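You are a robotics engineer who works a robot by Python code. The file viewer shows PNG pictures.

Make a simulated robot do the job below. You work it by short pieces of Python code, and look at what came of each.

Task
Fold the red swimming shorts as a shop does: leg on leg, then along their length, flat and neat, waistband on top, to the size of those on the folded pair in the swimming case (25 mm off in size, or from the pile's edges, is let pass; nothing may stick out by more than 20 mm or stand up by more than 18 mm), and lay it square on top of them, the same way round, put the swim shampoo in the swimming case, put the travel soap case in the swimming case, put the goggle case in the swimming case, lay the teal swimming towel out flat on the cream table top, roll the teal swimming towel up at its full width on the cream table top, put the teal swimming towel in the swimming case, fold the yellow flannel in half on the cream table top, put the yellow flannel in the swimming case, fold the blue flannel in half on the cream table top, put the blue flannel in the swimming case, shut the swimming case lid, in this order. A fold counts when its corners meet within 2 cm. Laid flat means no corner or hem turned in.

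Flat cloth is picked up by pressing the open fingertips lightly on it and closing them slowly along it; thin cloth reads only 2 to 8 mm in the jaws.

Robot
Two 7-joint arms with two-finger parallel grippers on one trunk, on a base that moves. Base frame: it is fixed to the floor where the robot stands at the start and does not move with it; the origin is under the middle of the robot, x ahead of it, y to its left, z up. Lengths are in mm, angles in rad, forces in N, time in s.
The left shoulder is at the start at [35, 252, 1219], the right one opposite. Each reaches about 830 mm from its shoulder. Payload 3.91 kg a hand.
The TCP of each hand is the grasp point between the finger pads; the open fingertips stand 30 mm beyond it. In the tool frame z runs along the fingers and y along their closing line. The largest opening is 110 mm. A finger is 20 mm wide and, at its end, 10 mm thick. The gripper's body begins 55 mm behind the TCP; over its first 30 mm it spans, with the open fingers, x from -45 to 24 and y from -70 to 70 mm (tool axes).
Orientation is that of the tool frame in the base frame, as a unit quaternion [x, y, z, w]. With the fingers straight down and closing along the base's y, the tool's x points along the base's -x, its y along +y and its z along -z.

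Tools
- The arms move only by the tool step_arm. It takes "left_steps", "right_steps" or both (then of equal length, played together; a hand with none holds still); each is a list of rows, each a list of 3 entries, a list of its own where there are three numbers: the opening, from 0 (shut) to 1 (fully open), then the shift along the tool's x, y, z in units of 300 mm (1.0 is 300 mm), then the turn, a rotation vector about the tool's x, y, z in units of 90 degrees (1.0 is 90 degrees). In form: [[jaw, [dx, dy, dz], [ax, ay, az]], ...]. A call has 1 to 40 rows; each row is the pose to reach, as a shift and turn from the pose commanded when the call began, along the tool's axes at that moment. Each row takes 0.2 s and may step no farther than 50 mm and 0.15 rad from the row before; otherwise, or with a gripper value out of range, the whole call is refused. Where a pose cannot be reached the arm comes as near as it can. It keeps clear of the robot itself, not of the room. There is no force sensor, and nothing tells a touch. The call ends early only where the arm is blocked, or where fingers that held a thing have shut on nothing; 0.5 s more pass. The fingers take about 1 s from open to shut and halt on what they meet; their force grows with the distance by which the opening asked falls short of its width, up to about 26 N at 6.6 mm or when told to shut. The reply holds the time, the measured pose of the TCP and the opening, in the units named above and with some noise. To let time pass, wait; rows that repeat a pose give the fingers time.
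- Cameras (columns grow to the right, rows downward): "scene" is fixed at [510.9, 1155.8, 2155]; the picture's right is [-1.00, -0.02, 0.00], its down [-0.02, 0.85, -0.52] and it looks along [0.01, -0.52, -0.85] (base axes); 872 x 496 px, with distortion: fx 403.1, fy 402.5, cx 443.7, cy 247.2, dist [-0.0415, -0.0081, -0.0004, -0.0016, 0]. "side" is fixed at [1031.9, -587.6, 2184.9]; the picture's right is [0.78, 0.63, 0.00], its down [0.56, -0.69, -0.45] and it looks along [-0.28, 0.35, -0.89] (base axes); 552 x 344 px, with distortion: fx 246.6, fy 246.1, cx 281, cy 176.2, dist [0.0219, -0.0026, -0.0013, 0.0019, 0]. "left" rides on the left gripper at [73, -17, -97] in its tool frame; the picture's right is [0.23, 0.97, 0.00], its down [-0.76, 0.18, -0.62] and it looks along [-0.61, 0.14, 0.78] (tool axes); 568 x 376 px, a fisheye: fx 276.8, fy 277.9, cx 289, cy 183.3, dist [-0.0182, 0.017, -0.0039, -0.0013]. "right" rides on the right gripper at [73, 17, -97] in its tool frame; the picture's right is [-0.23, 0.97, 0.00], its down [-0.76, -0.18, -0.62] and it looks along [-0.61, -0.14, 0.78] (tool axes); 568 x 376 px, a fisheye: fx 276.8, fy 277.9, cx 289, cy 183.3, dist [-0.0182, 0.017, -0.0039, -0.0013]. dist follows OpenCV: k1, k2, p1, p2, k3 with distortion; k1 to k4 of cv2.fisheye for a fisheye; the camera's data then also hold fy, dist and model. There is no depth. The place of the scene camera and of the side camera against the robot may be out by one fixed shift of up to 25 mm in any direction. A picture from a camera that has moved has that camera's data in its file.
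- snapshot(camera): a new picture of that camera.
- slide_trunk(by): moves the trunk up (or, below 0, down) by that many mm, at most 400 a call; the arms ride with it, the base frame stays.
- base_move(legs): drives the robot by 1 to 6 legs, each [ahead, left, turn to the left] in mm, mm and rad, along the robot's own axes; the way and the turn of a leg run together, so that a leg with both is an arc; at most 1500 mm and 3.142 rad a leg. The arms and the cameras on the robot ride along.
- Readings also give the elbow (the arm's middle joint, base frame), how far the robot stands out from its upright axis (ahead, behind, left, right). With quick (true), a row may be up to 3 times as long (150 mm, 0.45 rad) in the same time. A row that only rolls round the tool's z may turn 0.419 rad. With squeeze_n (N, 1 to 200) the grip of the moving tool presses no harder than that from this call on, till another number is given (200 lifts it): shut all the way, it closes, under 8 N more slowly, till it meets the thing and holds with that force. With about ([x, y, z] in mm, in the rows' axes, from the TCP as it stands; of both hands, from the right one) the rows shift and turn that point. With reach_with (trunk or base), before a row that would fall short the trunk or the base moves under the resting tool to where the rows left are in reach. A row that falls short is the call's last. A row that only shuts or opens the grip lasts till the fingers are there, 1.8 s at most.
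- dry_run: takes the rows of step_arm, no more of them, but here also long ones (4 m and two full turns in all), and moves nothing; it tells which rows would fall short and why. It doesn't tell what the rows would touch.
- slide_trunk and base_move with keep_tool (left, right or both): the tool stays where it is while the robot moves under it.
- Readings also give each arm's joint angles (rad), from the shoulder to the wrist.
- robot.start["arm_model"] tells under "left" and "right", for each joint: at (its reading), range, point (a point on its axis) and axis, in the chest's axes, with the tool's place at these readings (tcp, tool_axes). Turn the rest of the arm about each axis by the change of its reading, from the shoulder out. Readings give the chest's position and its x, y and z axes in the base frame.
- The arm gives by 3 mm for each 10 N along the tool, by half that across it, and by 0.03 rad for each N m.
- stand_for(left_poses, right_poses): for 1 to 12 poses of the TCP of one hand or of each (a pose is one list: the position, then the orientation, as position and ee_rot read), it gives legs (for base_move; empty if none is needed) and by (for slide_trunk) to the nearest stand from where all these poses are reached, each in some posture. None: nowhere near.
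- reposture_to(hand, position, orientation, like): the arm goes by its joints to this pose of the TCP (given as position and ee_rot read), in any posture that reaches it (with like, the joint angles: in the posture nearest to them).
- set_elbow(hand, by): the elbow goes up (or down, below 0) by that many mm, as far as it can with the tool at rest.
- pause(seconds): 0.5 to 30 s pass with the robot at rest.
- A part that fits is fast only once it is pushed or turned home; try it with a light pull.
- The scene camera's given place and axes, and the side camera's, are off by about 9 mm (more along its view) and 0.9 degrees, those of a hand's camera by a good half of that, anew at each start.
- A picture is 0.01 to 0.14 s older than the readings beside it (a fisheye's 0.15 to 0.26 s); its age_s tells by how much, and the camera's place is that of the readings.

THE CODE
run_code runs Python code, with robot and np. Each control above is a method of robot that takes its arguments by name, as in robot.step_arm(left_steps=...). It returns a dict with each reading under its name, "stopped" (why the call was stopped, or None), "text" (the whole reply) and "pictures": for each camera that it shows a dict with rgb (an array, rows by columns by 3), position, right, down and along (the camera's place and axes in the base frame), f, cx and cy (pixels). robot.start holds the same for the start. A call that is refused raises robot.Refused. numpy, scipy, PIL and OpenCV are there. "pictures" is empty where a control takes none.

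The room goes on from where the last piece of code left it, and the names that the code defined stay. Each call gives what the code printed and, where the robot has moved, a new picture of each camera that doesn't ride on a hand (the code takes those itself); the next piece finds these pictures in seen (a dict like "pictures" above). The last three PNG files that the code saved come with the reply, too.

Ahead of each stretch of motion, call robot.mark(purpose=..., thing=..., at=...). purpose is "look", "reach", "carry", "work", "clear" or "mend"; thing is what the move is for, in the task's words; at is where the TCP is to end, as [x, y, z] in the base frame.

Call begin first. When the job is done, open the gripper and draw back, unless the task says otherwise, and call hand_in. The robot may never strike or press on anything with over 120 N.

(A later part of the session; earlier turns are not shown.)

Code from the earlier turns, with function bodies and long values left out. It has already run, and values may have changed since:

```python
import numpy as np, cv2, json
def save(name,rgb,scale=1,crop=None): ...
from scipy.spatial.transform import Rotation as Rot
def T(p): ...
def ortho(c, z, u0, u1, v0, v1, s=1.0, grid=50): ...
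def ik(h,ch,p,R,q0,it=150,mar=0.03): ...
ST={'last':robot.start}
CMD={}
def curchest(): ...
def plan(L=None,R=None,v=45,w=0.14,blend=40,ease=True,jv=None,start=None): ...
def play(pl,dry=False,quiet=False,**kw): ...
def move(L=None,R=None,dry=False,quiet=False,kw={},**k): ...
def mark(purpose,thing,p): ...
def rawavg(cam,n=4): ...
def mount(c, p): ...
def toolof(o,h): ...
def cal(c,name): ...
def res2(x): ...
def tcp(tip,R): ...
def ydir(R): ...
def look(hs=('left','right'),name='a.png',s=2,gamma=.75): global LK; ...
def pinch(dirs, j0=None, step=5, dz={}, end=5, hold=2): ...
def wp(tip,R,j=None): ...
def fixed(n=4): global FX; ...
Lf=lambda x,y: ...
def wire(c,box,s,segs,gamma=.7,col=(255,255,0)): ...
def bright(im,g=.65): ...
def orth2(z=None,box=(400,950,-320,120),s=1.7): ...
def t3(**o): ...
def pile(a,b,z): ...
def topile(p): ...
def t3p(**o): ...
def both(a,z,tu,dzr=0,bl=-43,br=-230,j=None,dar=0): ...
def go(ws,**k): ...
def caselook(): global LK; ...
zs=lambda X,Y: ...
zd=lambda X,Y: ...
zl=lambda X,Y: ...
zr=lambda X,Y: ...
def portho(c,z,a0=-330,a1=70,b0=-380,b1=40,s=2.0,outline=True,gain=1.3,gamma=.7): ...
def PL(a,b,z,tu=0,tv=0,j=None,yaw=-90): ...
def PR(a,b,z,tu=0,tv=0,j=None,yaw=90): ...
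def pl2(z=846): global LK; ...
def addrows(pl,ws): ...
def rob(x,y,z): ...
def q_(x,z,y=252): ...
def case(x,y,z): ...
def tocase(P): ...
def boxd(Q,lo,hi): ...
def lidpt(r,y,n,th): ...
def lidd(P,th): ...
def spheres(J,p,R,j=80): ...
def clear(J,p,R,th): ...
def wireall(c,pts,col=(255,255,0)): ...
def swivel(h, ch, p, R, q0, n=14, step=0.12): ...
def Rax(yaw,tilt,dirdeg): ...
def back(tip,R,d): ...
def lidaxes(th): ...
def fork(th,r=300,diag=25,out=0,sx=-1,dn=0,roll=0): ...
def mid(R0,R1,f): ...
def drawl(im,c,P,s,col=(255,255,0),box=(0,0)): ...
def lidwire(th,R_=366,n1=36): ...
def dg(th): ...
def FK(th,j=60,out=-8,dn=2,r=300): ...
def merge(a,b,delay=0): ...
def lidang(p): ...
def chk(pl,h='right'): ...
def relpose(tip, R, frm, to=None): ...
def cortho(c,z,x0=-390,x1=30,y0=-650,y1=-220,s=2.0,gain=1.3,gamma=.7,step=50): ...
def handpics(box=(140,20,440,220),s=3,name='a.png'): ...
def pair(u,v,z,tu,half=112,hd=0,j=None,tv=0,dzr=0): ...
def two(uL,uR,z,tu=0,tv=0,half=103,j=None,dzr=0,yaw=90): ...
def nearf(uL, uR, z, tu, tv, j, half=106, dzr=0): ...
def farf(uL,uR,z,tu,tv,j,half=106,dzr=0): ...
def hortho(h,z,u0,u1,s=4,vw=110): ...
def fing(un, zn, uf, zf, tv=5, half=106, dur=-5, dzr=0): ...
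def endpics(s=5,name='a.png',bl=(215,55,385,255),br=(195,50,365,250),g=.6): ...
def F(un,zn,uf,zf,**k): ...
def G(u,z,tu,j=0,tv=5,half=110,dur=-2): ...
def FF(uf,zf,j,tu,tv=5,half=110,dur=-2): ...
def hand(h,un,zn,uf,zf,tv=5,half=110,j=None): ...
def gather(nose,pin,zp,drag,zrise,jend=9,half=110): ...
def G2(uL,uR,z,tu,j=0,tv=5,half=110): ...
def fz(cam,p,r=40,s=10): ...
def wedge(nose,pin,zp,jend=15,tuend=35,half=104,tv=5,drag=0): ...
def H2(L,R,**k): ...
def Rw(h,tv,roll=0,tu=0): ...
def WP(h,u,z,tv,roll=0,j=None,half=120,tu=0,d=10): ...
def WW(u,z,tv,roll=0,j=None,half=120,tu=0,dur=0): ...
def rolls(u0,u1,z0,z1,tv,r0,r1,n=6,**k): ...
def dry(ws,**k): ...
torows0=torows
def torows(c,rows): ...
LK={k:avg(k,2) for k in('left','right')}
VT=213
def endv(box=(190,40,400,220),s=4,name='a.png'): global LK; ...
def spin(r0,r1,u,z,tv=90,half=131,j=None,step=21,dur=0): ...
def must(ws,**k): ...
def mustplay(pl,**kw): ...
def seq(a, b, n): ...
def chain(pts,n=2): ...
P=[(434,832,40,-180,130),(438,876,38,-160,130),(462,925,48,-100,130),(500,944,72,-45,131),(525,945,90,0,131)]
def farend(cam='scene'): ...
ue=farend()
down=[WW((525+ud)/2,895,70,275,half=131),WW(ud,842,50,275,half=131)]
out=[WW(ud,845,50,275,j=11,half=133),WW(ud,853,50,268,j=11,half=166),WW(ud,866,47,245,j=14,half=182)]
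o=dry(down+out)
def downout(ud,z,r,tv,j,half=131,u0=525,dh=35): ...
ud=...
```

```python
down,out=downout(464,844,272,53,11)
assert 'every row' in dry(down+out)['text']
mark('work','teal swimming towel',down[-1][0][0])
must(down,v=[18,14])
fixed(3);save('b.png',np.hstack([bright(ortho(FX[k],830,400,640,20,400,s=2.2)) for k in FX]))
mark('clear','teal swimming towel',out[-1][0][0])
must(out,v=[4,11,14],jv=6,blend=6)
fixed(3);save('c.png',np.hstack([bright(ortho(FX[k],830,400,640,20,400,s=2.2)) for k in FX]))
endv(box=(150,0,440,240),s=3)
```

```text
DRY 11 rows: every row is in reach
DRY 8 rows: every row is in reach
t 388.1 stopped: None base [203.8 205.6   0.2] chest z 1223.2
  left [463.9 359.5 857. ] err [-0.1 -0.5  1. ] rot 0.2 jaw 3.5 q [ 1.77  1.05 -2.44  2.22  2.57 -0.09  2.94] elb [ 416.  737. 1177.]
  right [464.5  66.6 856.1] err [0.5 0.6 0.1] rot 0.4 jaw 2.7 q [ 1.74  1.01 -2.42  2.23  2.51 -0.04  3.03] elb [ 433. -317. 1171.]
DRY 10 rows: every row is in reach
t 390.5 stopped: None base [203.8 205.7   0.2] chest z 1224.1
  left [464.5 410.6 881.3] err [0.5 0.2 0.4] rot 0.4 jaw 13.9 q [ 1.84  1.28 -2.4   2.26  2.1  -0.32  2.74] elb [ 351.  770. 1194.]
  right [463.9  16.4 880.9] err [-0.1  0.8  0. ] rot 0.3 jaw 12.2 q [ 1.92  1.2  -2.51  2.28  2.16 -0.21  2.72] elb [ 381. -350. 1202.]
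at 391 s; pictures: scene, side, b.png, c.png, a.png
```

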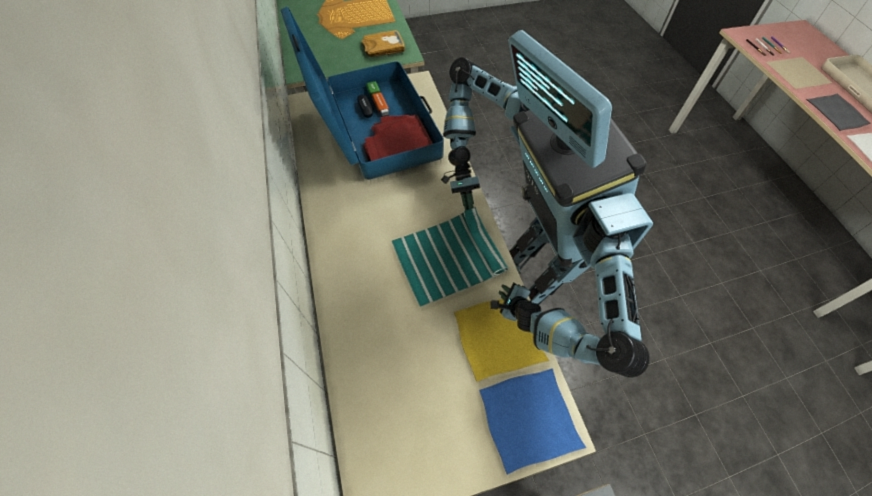

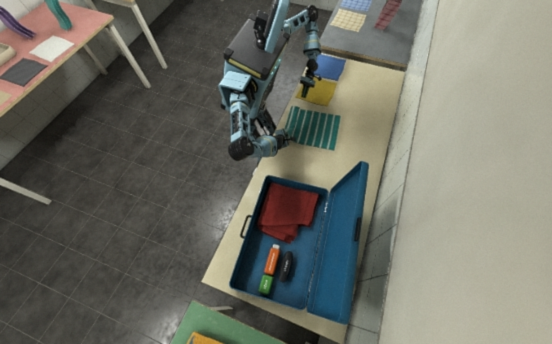

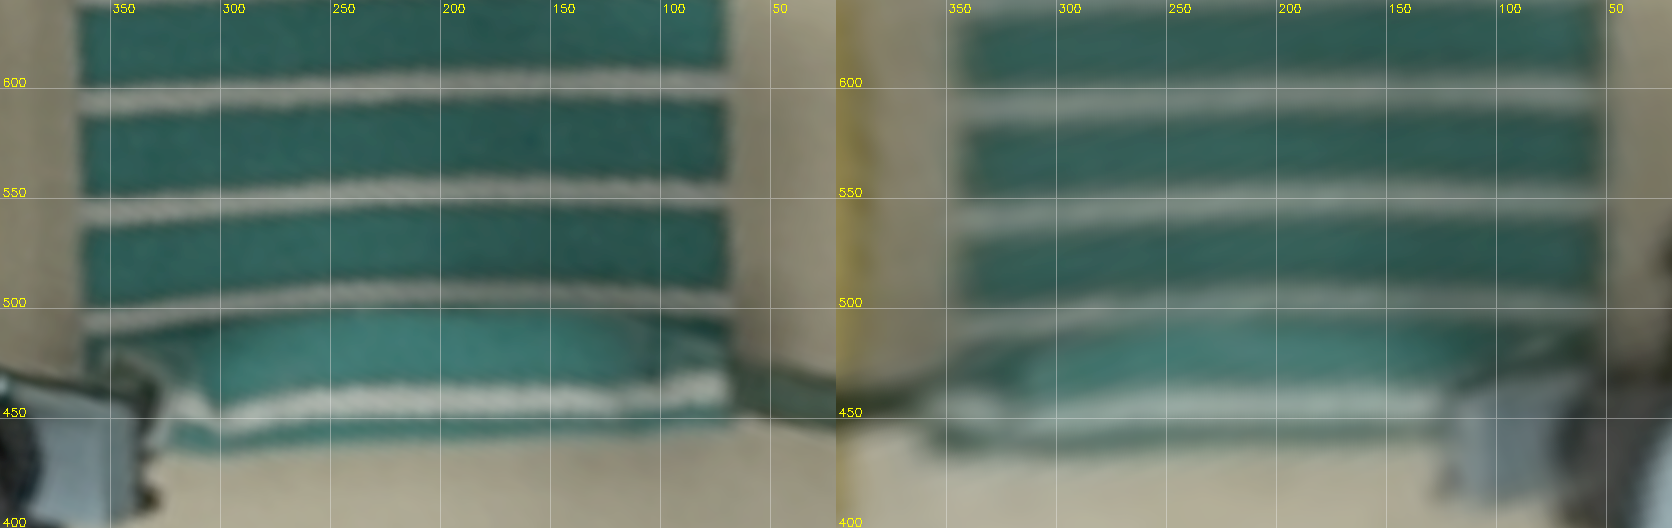

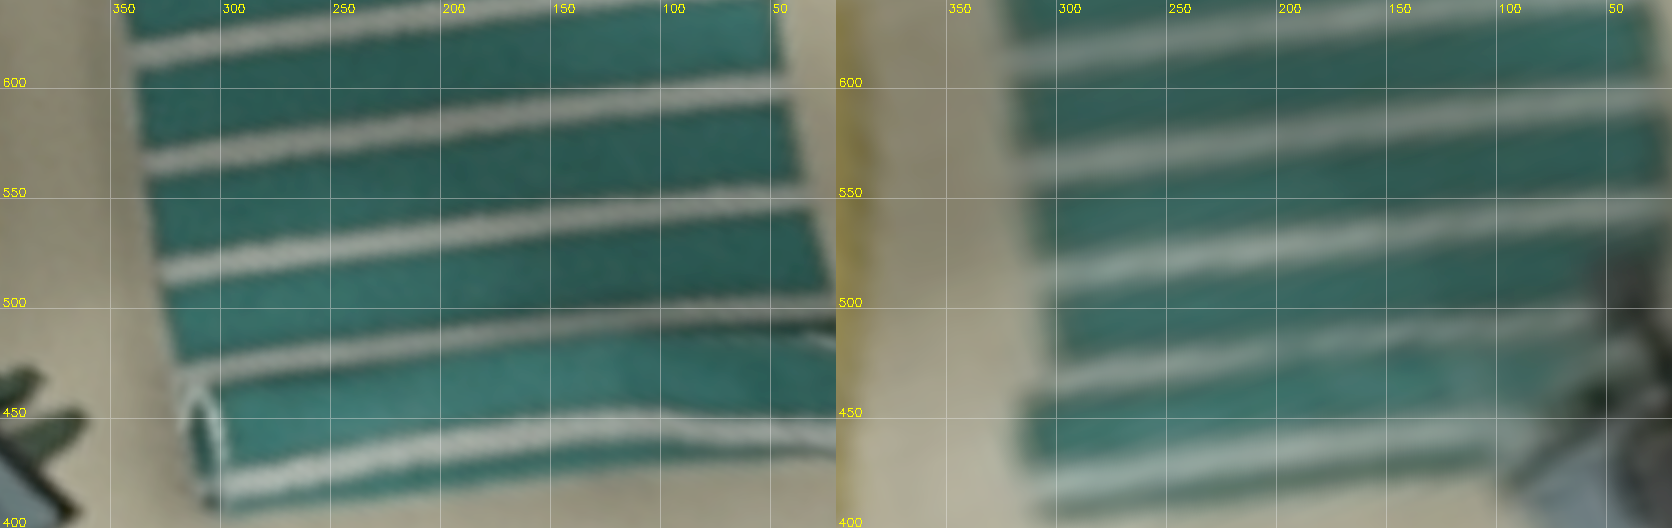

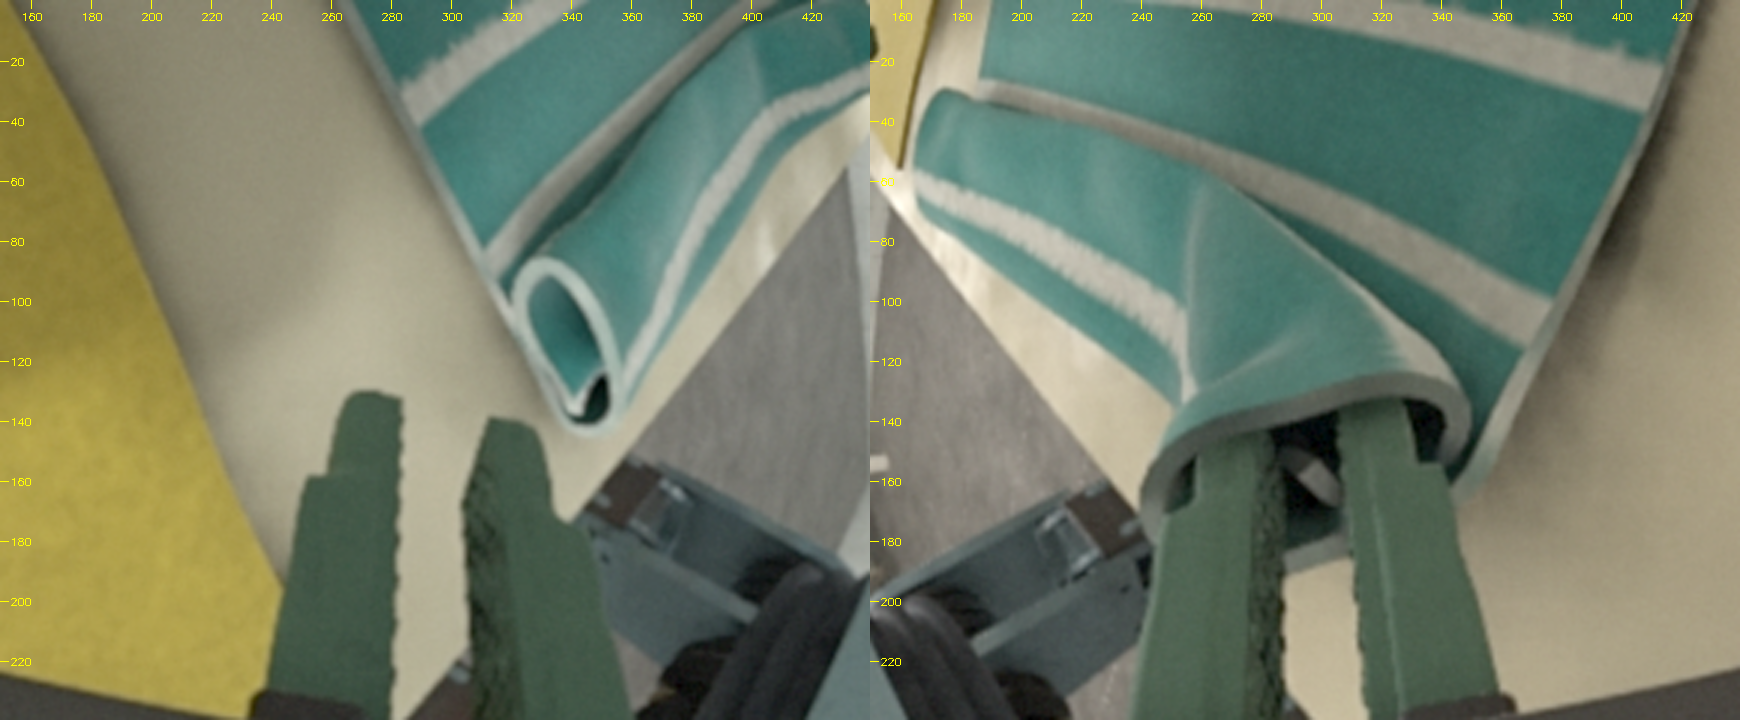

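```python
save('a.png',np.hstack([bright(ortho(LK['left'],z,385,510,240,360,s=6,grid=10)) for z in (821,836)]))
def L1(u,v,z,tv,roll,j=None,d=10):
    R=Rw('left',tv,roll);return wp(np.array([u,v,z])+d*T(R[:,2]),R,j)
def R1(u,v,z,tv,roll,j=None,d=10):
    R=Rw('right',tv,roll);return wp(np.array([u,v,z])+d*T(R[:,2]),R,j)
print(CMD['left'][0],CMD['right'][0])
wl=[L1(464,395,868,50,237-(417*f),66) for f in np.linspace(0,1,8)[1:]]
for tvv,rr in((50,-150),(44,-170)):
    wl=[L1(464,395,868,50,237+(rr-237)*f,66) for f in np.linspace(0,1,8)[1:]]+[L1(436,310,870,40,-180,66),L1(436,291,838,40,-180,66),L1(455,291,838,40,-180,20),L1(470,343,838,40,-180,20)]
    move(wl,None,dry=True)
```

```text
[464.   410.32 880.86] [464.    15.68 880.86]
DRY 58 rows: left hand would fall short: row 31 (row 31: joint 7 at its end (1 is at the shoulder); short by 2.0 mm and 0.087 rad; another posture of the arm reaches the last pose; with reach_with the robot looks for a place from which the rows are in reach)
DRY 58 rows: left hand would fall short: row 31 (row 31: joint 7 at its end (1 is at the shoulder); short by 2.0 mm and 0.157 rad; another posture of the arm reaches the last pose; with reach_with the robot looks for a place from which the rows are in reach)
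at 391 s; pictures: scene, side, a.png
```

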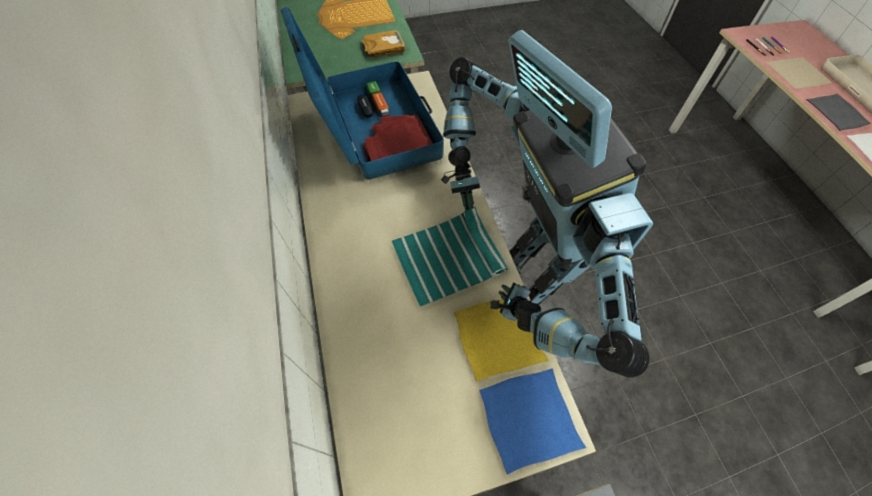

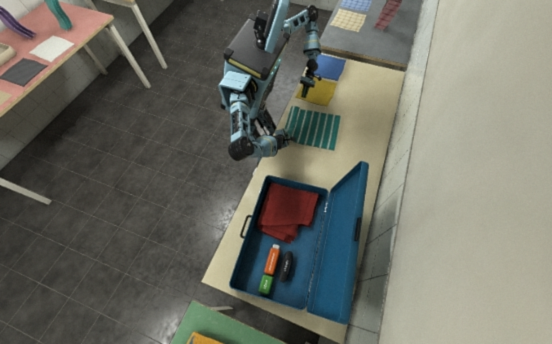

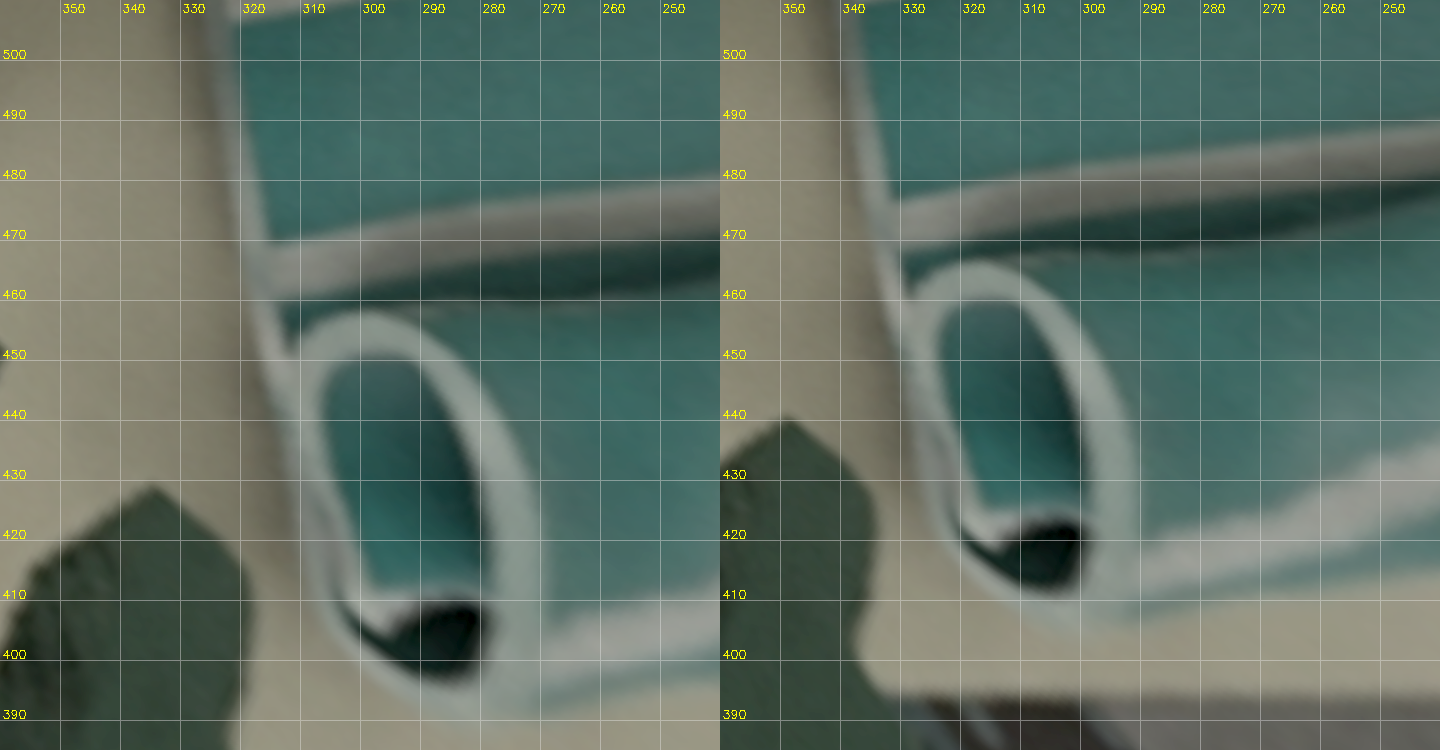

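```python
def spin1(h,dr,j=None,step=21,start=None):
    n=int(np.ceil(abs(dr)/step))+1;wt=np.ones(n);wt[0]=.55;wt[-1]=.45;f=np.cumsum(wt)/wt.sum();s=1 if h=='left' else -1
    p,R,j0=start or CMD[h]
    return [(p,R@Rot.from_euler('z',-s*dr*x,degrees=True).as_matrix(),j0 if j is None else j0+(j-j0)*min(1,x*3)) for x in f]
for rr in (-110,-130):
  for tvg in (40,36):
    a=spin1('left',rr-237,72)
    b=plan([L1(436,330,880,tvg-3,-165,72),L1(434,298,868,tvg,-180,72),L1(434,289,838,tvg,-180,72),L1(459,289,838,tvg,-180,20),L1(475,343,838,tvg,-180,20)],None,v=30,start={'left':a[-1]})
    print(rr,tvg);play({'left':a+b['left']},dry=True)
```

```text
-110 40
DRY 34 rows: left hand would fall short: row 20, 21 (row 20: joint 7 at its end (1 is at the shoulder); short by 0.0 mm and 0.052 rad; another posture of the arm reaches the last pose; with reach_with the robot looks for a place from which the rows are in reach)
-110 36
DRY 34 rows: left hand would fall short: row 21 (row 21: joint 3, 6 at its end (1 is at the shoulder); short by 6.0 mm and 3.857 rad; another posture of the arm reaches the last pose; with reach_with the robot looks for a place from which the rows are in reach)
-130 40
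DRY 32 rows: left hand would fall short: row 18 (row 18: joint 7 at its end (1 is at the shoulder); short by 1.0 mm and 0.192 rad; another posture of the arm reaches the last pose; with reach_with the robot looks for a place from which the rows are in reach)
-130 36
DRY 33 rows: left hand would fall short: row 18 (row 18: joint 7 at its end (1 is at the shoulder); short by 1.0 mm and 0.192 rad; another posture of the arm reaches the last pose; with reach_with the robot looks for a place from which the rows are in reach)
at 391 s; pictures: scene, side
```

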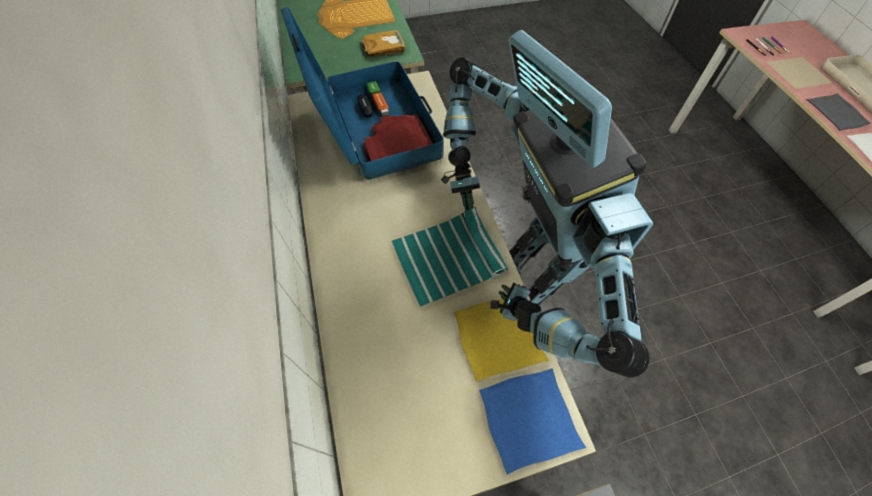

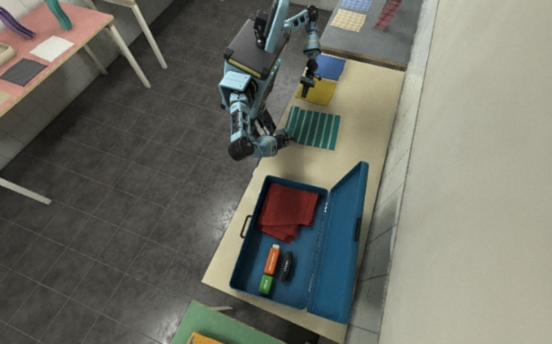

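```python
def torows(c,rows):
    out=torows0(c,rows);prev=np.zeros(3)
    for r in out:
        a=np.array(r[2],float);n=np.linalg.norm(a)
        if n>1e-6: a=min([a+k*4*a/n for k in(-2,-1,0,1)],key=lambda x:np.linalg.norm(x-prev))
        r[2]=[float(x) for x in a];prev=a
    return out
for rr,tvh in ((190,38),(170,34)):
    a=plan([L1(450,350,890,44,(237+rr)/2,40),L1(434,300,885,tvh,rr,72)],None,v=30)['left']
    print(len(a));play({'left':a+spin1('left',-60-rr,72,start=a[-1])},dry=True)
# second part on its own, from the same posture
q0=np.array(ST['last']['left_joint angles'])
for tv in (34,38,42):
    p,R,_=L1(434,295,860,tv,0);q,e,J=ik('left',curchest() if callable(curchest) else curchest,p,R,np.array([1.54,1.11,-1.87,2.44,1.14,-.77,-.22]));print(tv,e,q.round(2))
```

```text
8
DRY 21 rows: left hand would fall short: row 3, 4, 5, 6, 7, 8, 9 (row 3: joint 3, 7 at its end (1 is at the shoulder); short by 9.0 mm and 0.07 rad; another posture of the arm reaches the last pose; with reach_with the robot looks for a place from which the rows are in reach)
10
DRY 22 rows: every row is in reach
34 0.18275750356136097 [ 1.38  0.95 -1.86  2.45  0.82 -0.79  0.06]
38 0.18692283490333697 [ 1.35  0.99 -1.86  2.44  0.83 -0.69 -0.  ]
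42 0.17924912319537437 [ 1.33  1.03 -1.86  2.42  0.85 -0.59 -0.07]
at 391 s; pictures: scene, side
```

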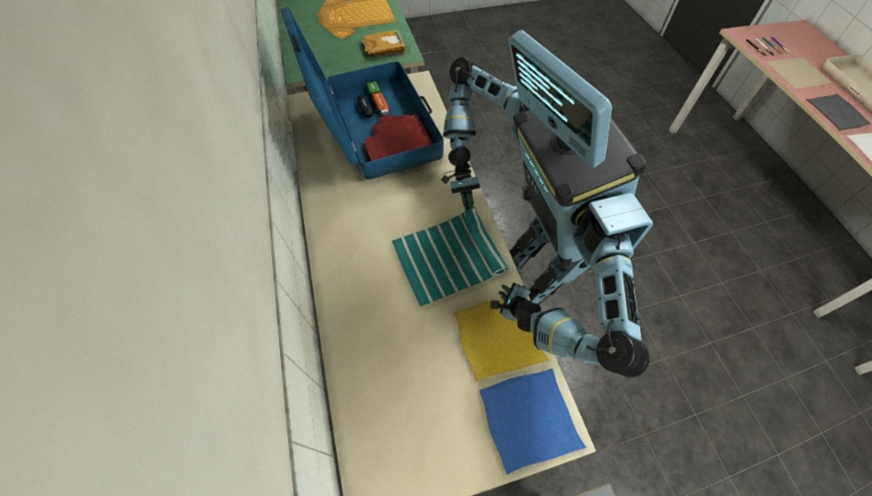

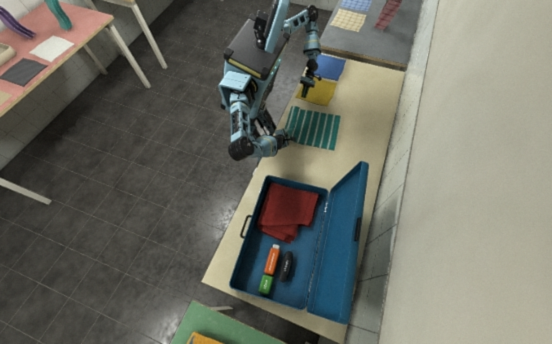

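```python
mark('reach','teal swimming towel',L1(456,289,838,40,-180)[0])
mustplay({'left':spin1('left',-60-237,72)},quiet=True)
def mustL(wl,**k): return mustplay(plan(wl,None,**k))
def mustR(wr,**k): return mustplay(plan(None,wr,**k))
mustL([L1(440,322,886,37,-112,72),L1(434,297,876,38,-172,72),L1(434,289,838,40,-180,72)],v=[30,30,13],w=.147,blend=10)
endv(box=(150,20,440,240),s=3)
```

```text
DRY 16 rows: every row is in reach
DRY 18 rows: every row is in reach
t 398.3 stopped: None base [203.8 205.7   0.2] chest z 1224.0
  left [433.8 302.1 853.4] err [-0.2  0.3  0.1] rot 0.2 jaw 71.7 q [ 1.55  0.89 -2.17  2.38  0.61 -0.5  -2.9 ] elb [ 448.  702. 1133.]
  right [464.   16.4 880.9] err [0.  0.7 0. ] rot 0.3 jaw 12.2 q [ 1.92  1.2  -2.51  2.28  2.16 -0.21  2.72] elb [ 381. -350. 1202.]
at 398 s; pictures: scene, side, a.png
```

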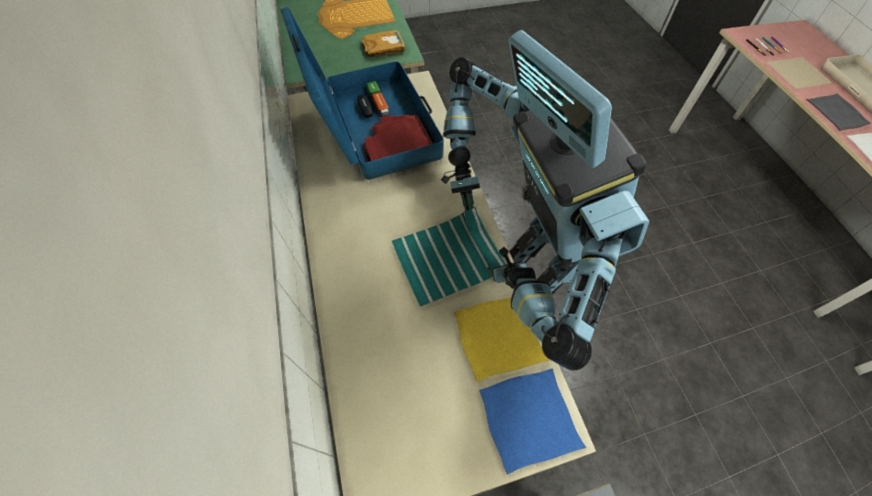

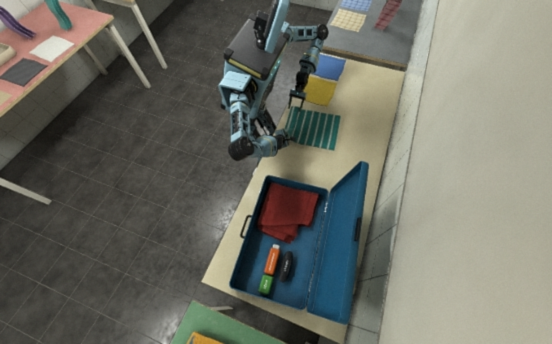

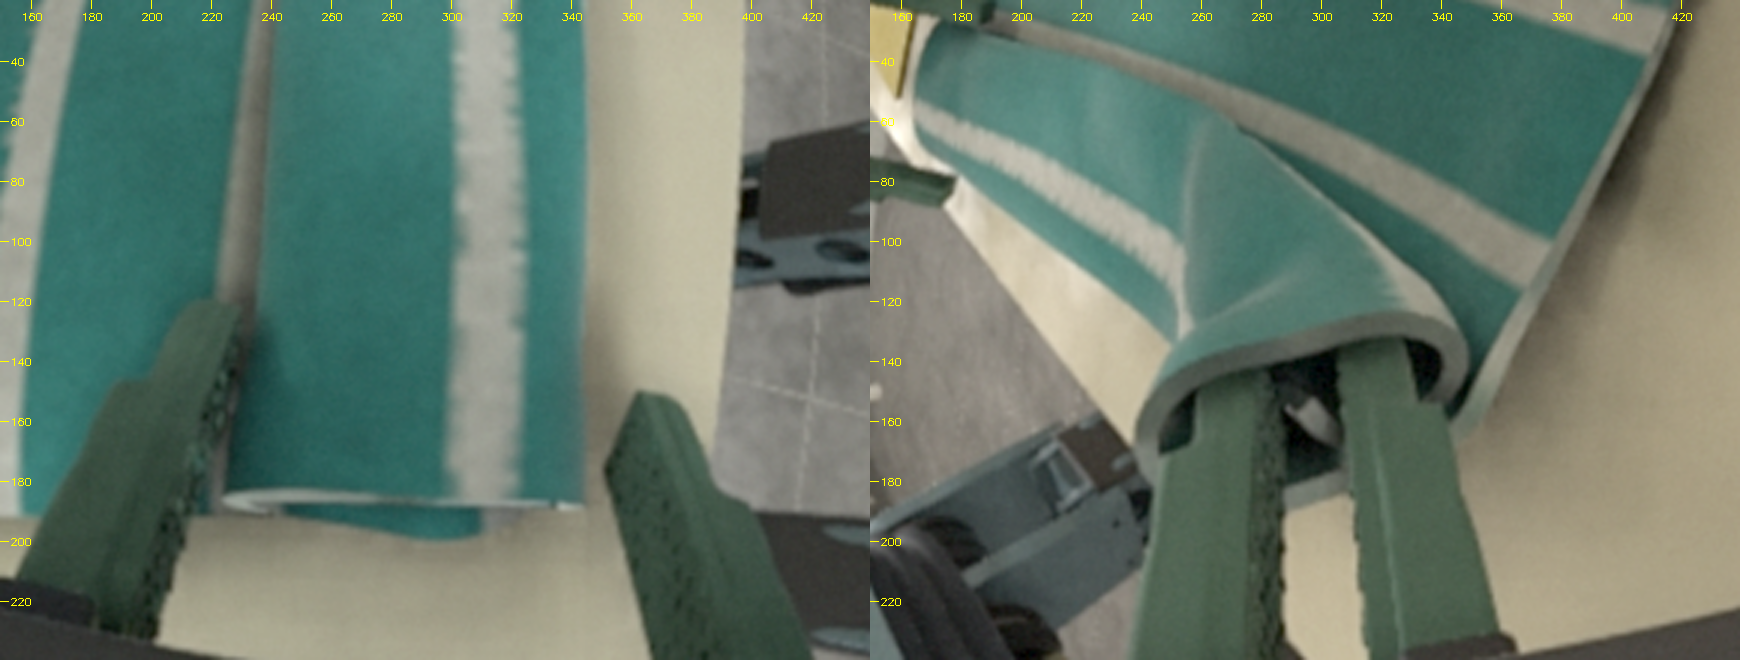

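```python
mark('work','teal swimming towel',L1(470,343,839,40,-180)[0])
pl=plan([L1(455,290,837,40,-180,22),L1(456,290,837,40,-180,0)],[(None,None,8),(None,None,8)],v=5,jv=9,ease=False,blend=0)
for h in pl: pl[h]+=[pl[h][-1]]*2
mustplay(pl,squeeze_n=14)
mustplay(plan([L1(470,343,840,40,-180,0)],[R1(464,VT-186,862,50,232,8)],v=9))
fixed(3);save('c.png',np.hstack([bright(ortho(FX[k],830,400,840,0,400,s=2.1)) for k in FX]))
endv(box=(150,20,440,240),s=3)
```

```text
DRY 10 rows: every row is in reach
t 401.9 stopped: None base [203.8 205.7   0.2] chest z 1223.2
  left [456.  302.9 853.5] err [-0.   0.1  1.2] rot 0.3 jaw 15.4 q [ 1.66  0.86 -2.23  2.32  0.69 -0.42 -2.91] elb [ 463.  694. 1151.]
  right [463.9  16.6 880.8] err [-0.1  0.9 -0.1] rot 0.3 jaw 8.3 q [ 1.92  1.2  -2.52  2.29  2.15 -0.21  2.73] elb [ 382. -350. 1201.]
DRY 8 rows: every row is in reach
t 403.9 stopped: None base [203.8 205.6   0.2] chest z 1223.5
  left [470.5 355.5 855.6] err [ 0.5 -0.3  0.3] rot 0.3 jaw 13.9 q [ 1.95  0.88 -2.56  2.29  0.65 -0.2  -2.87] elb [ 462.  704. 1211.]
  right [463.9  12.2 874.8] err [-0.1  0.6 -0.1] rot 0.3 jaw 8.4 q [ 1.87  1.22 -2.47  2.27  2.14 -0.23  2.63] elb [ 375. -352. 1195.]
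at 404 s; pictures: scene, side, c.png, a.png
```

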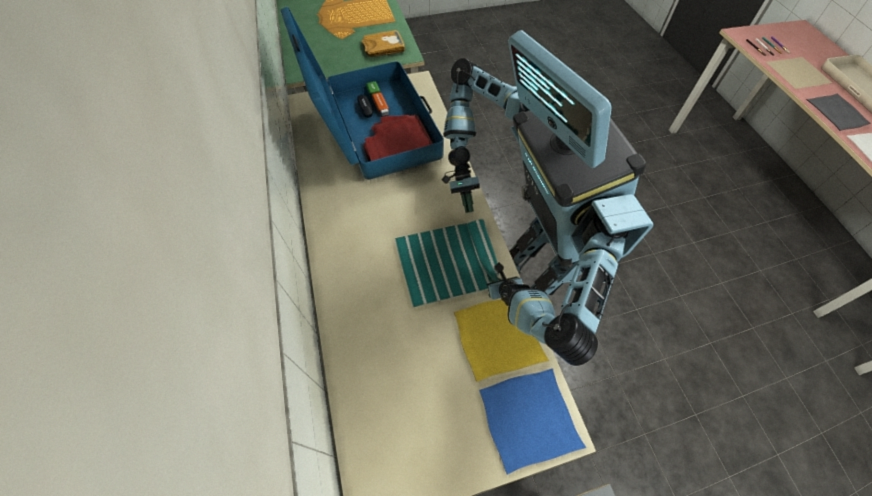

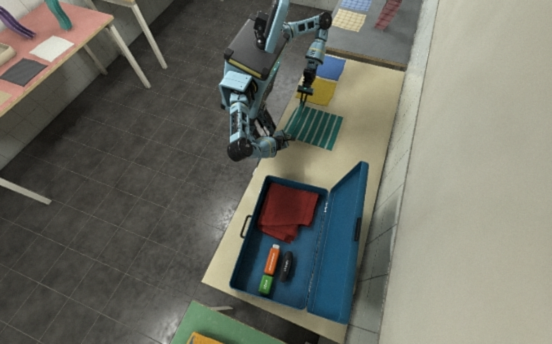

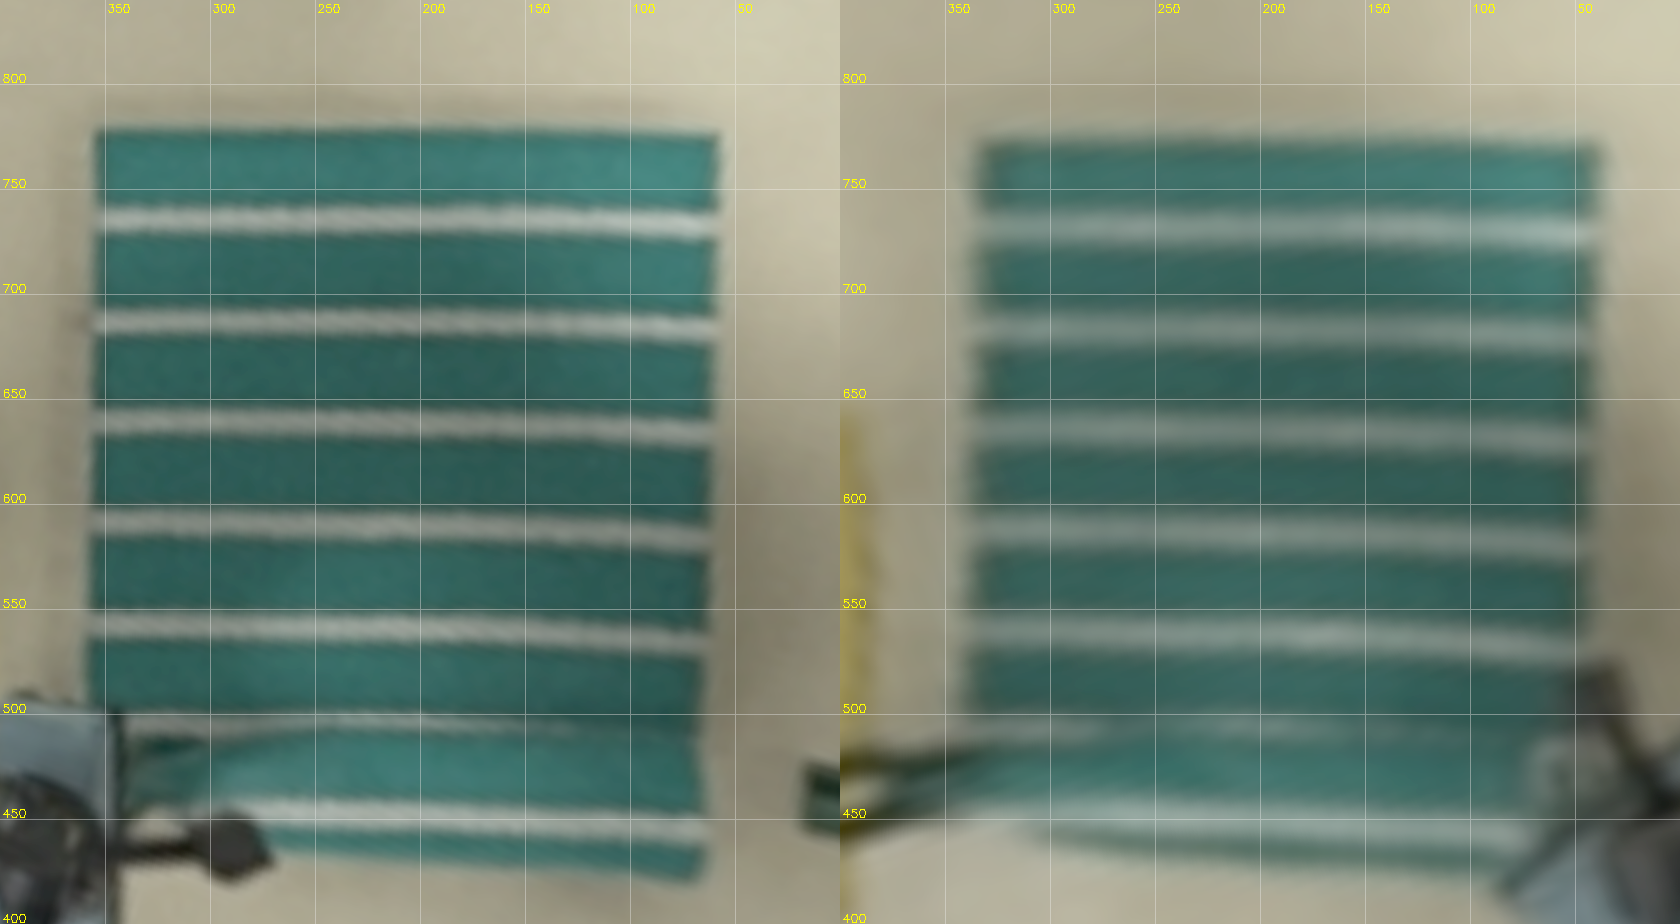

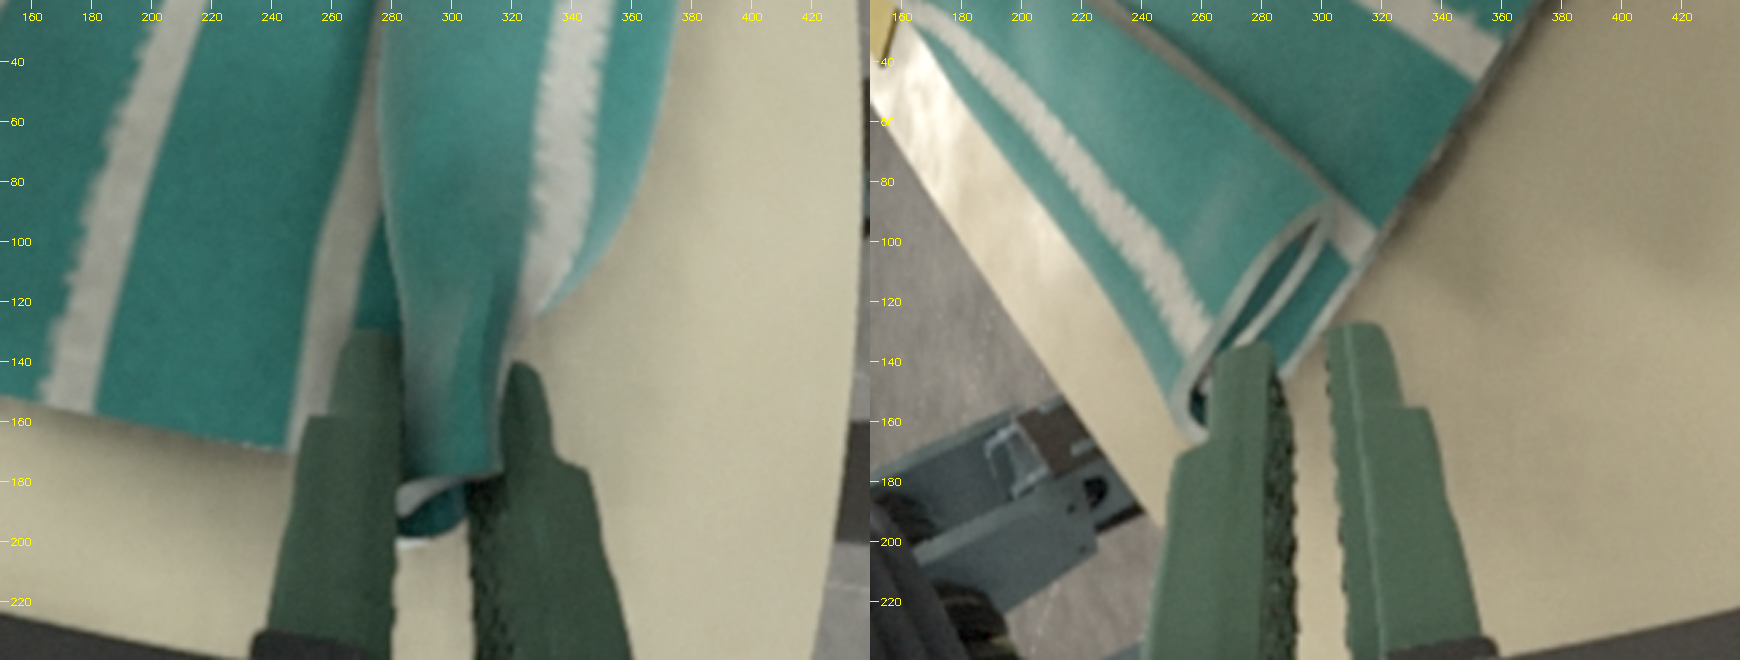

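```python
mark('reach','teal swimming towel',R1(474,86,836,40,-180)[0])
mustplay({'right':spin1('right',-60-232,80)},quiet=True)
mustR([R1(456,60,886,37,-112,80),R1(451,80,876,38,-172,80),R1(451,86,846,40,-180,80)],v=[30,30,13],w=.147,blend=10)
endv(box=(150,20,440,240),s=3)
save('b.png',np.hstack([bright(ortho(LK['right'],z,395,520,30,150,s=6,grid=10)) for z in (821,836)]))
```

```text
DRY 15 rows: every row is in reach
DRY 17 rows: every row is in reach
t 411.1 stopped: None base [203.8 205.7   0.2] chest z 1223.0
  left [470.3 355.4 855.7] err [ 0.3 -0.5  0.4] rot 0.3 jaw 13.9 q [ 1.95  0.88 -2.56  2.3   0.65 -0.2  -2.87] elb [ 462.  704. 1211.]
  right [451.2  73.6 861.2] err [ 0.2  0.5 -0.1] rot 0.3 jaw 80.2 q [ 1.75  0.97 -2.34  2.37  0.73 -0.37 -3.01] elb [ 444. -308. 1173.]
at 411 s; pictures: scene, side, a.png, b.png
```

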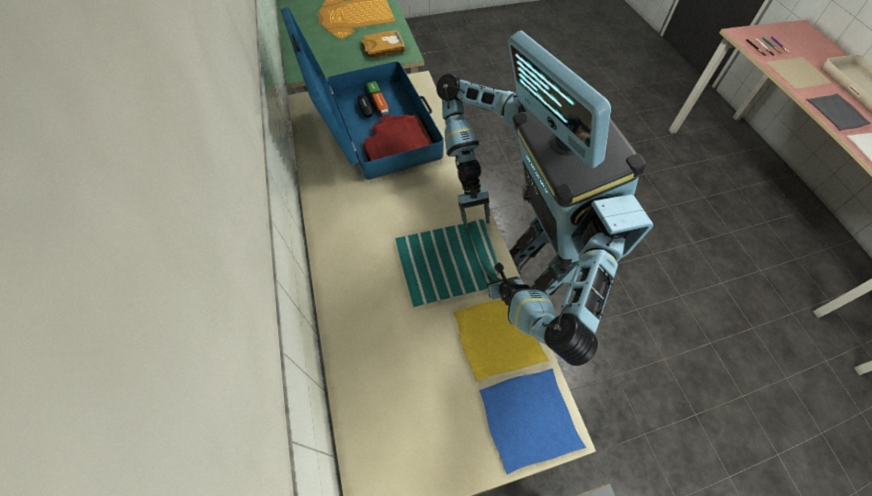

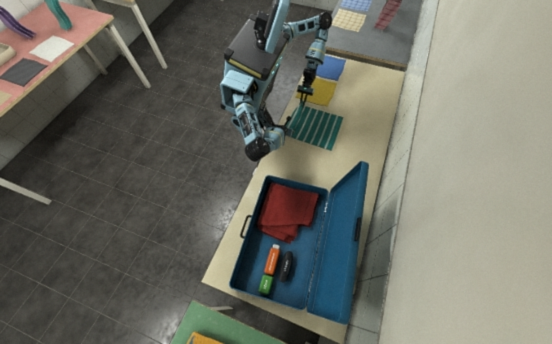

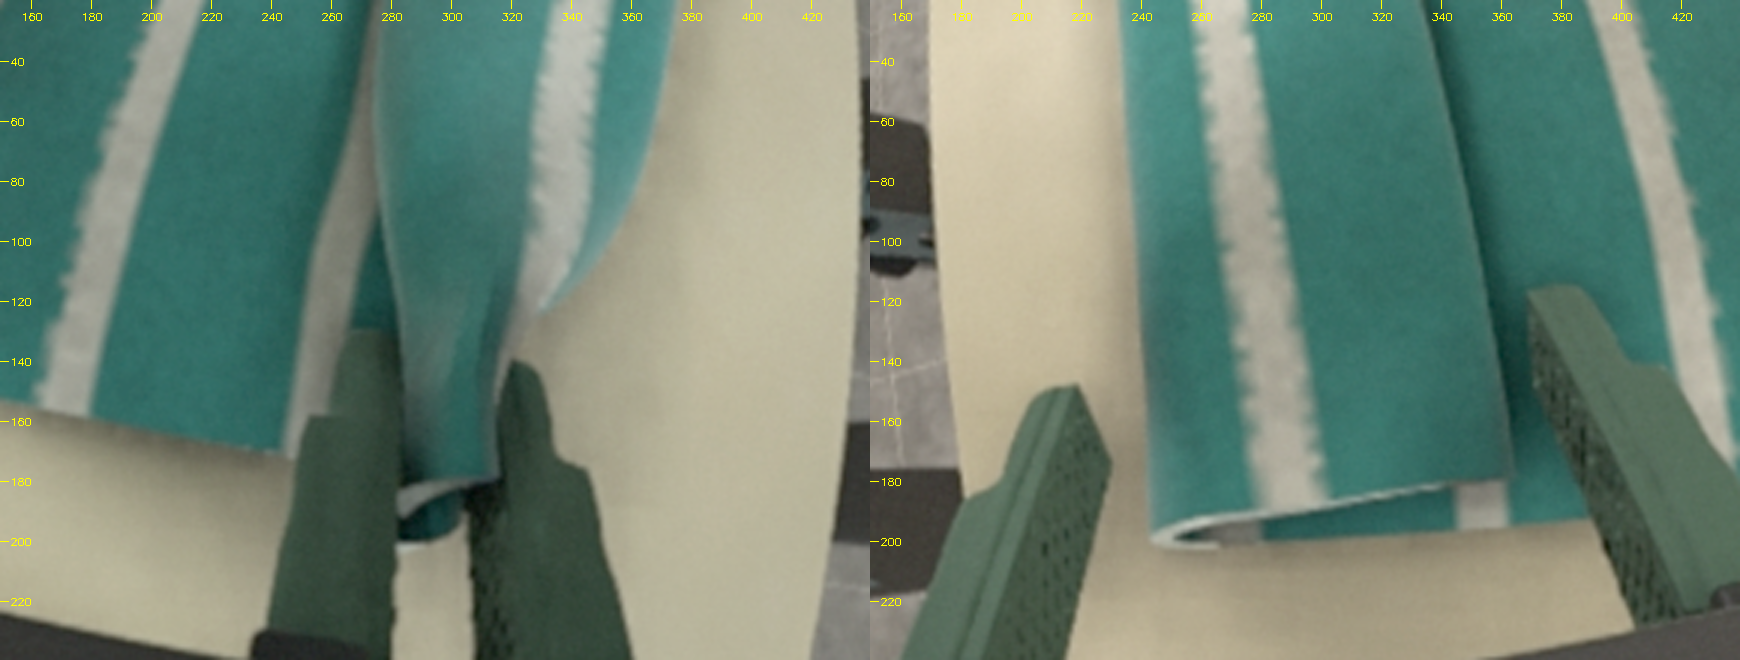

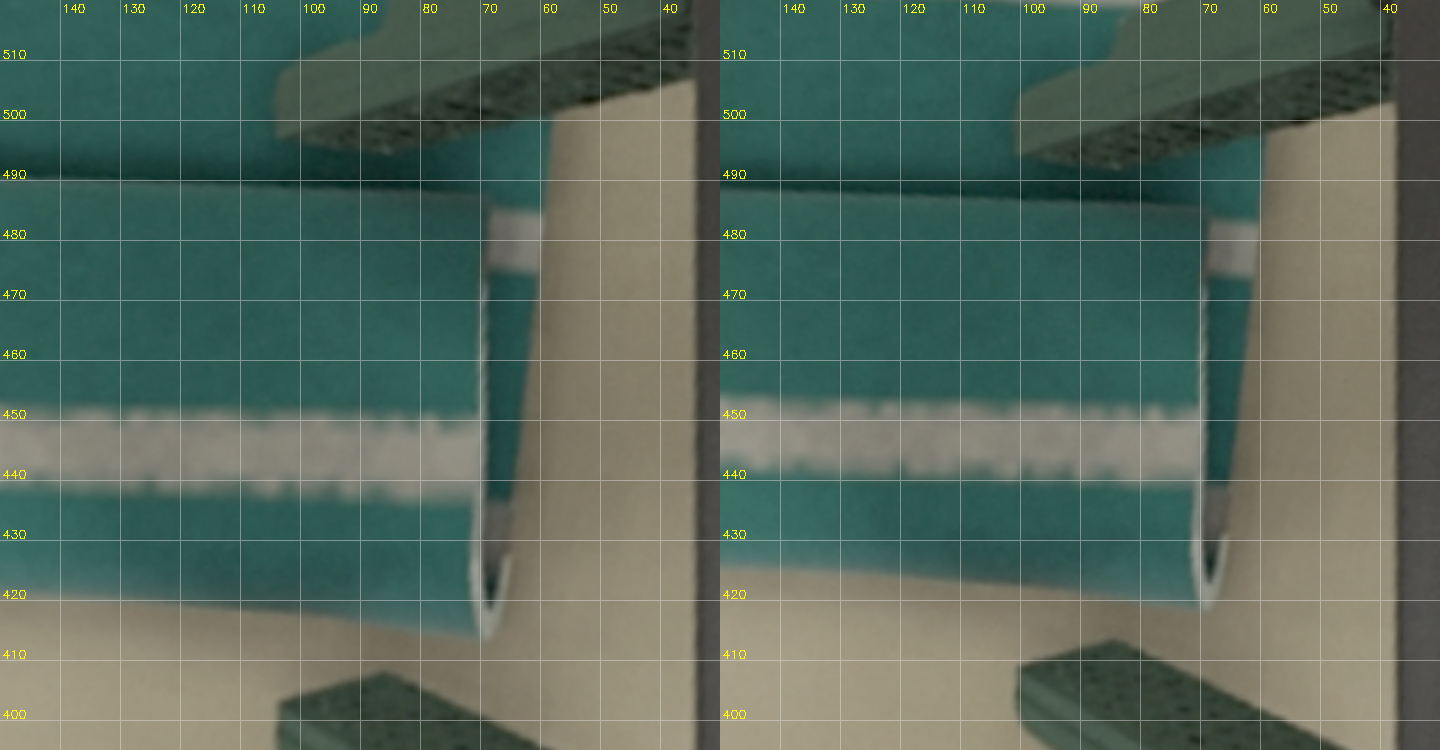

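```python
mark('work','teal swimming towel',R1(470,90,836,40,-180)[0])
mustR([R1(451,89,835.5,40,-180,80)],v=8)
pl=plan(None,[R1(469,90,835.5,40,-180,22),R1(470,90,835.5,40,-180,0)],v=5,jv=9,ease=False,blend=0)
pl['right']+=[pl['right'][-1]]*2
mustplay(pl)
VT=216.5
mark('work','teal swimming towel',WW(530,948,90,0,half=129)[0][0])
P=[(470,838,40,-180,126.5),(462,876,36,-158,127),(474,925,48,-98,128),(505,946,72,-45,129),(530,948,90,0,129)]
o=dry(chain(P),v=20,w=.147,blend=10)
endv(box=(150,20,440,240),s=3)
```

```text
DRY 2 rows: every row is in reach
t 411.9 stopped: None base [203.8 205.7   0.2] chest z 1223.7
  left [470.3 355.4 855.5] err [ 0.3 -0.5  0.2] rot 0.3 jaw 13.9 q [ 1.94  0.88 -2.56  2.29  0.65 -0.2  -2.87] elb [ 463.  703. 1211.]
  right [450.6  77.2 850.9] err [-0.4  1.   0.1] rot 0.2 jaw 80.2 q [ 1.72  0.94 -2.35  2.34  0.66 -0.36 -2.94] elb [ 451. -302. 1168.]
DRY 11 rows: every row is in reach
t 415.7 stopped: None base [203.8 205.7   0.2] chest z 1223.7
  left [470.3 355.3 855.9] err [ 0.3 -0.6  0.6] rot 0.3 jaw 13.9 q [ 1.95  0.88 -2.56  2.3   0.65 -0.2  -2.87] elb [ 463.  703. 1212.]
  right [469.6  77.5 851.6] err [-0.4  0.4  0.8] rot 0.1 jaw 14.8 q [ 1.81  0.88 -2.42  2.29  0.67 -0.29 -2.88] elb [ 468. -290. 1184.]
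DRY 24 rows: every row is in reach
at 416 s; pictures: scene, side, a.png
```

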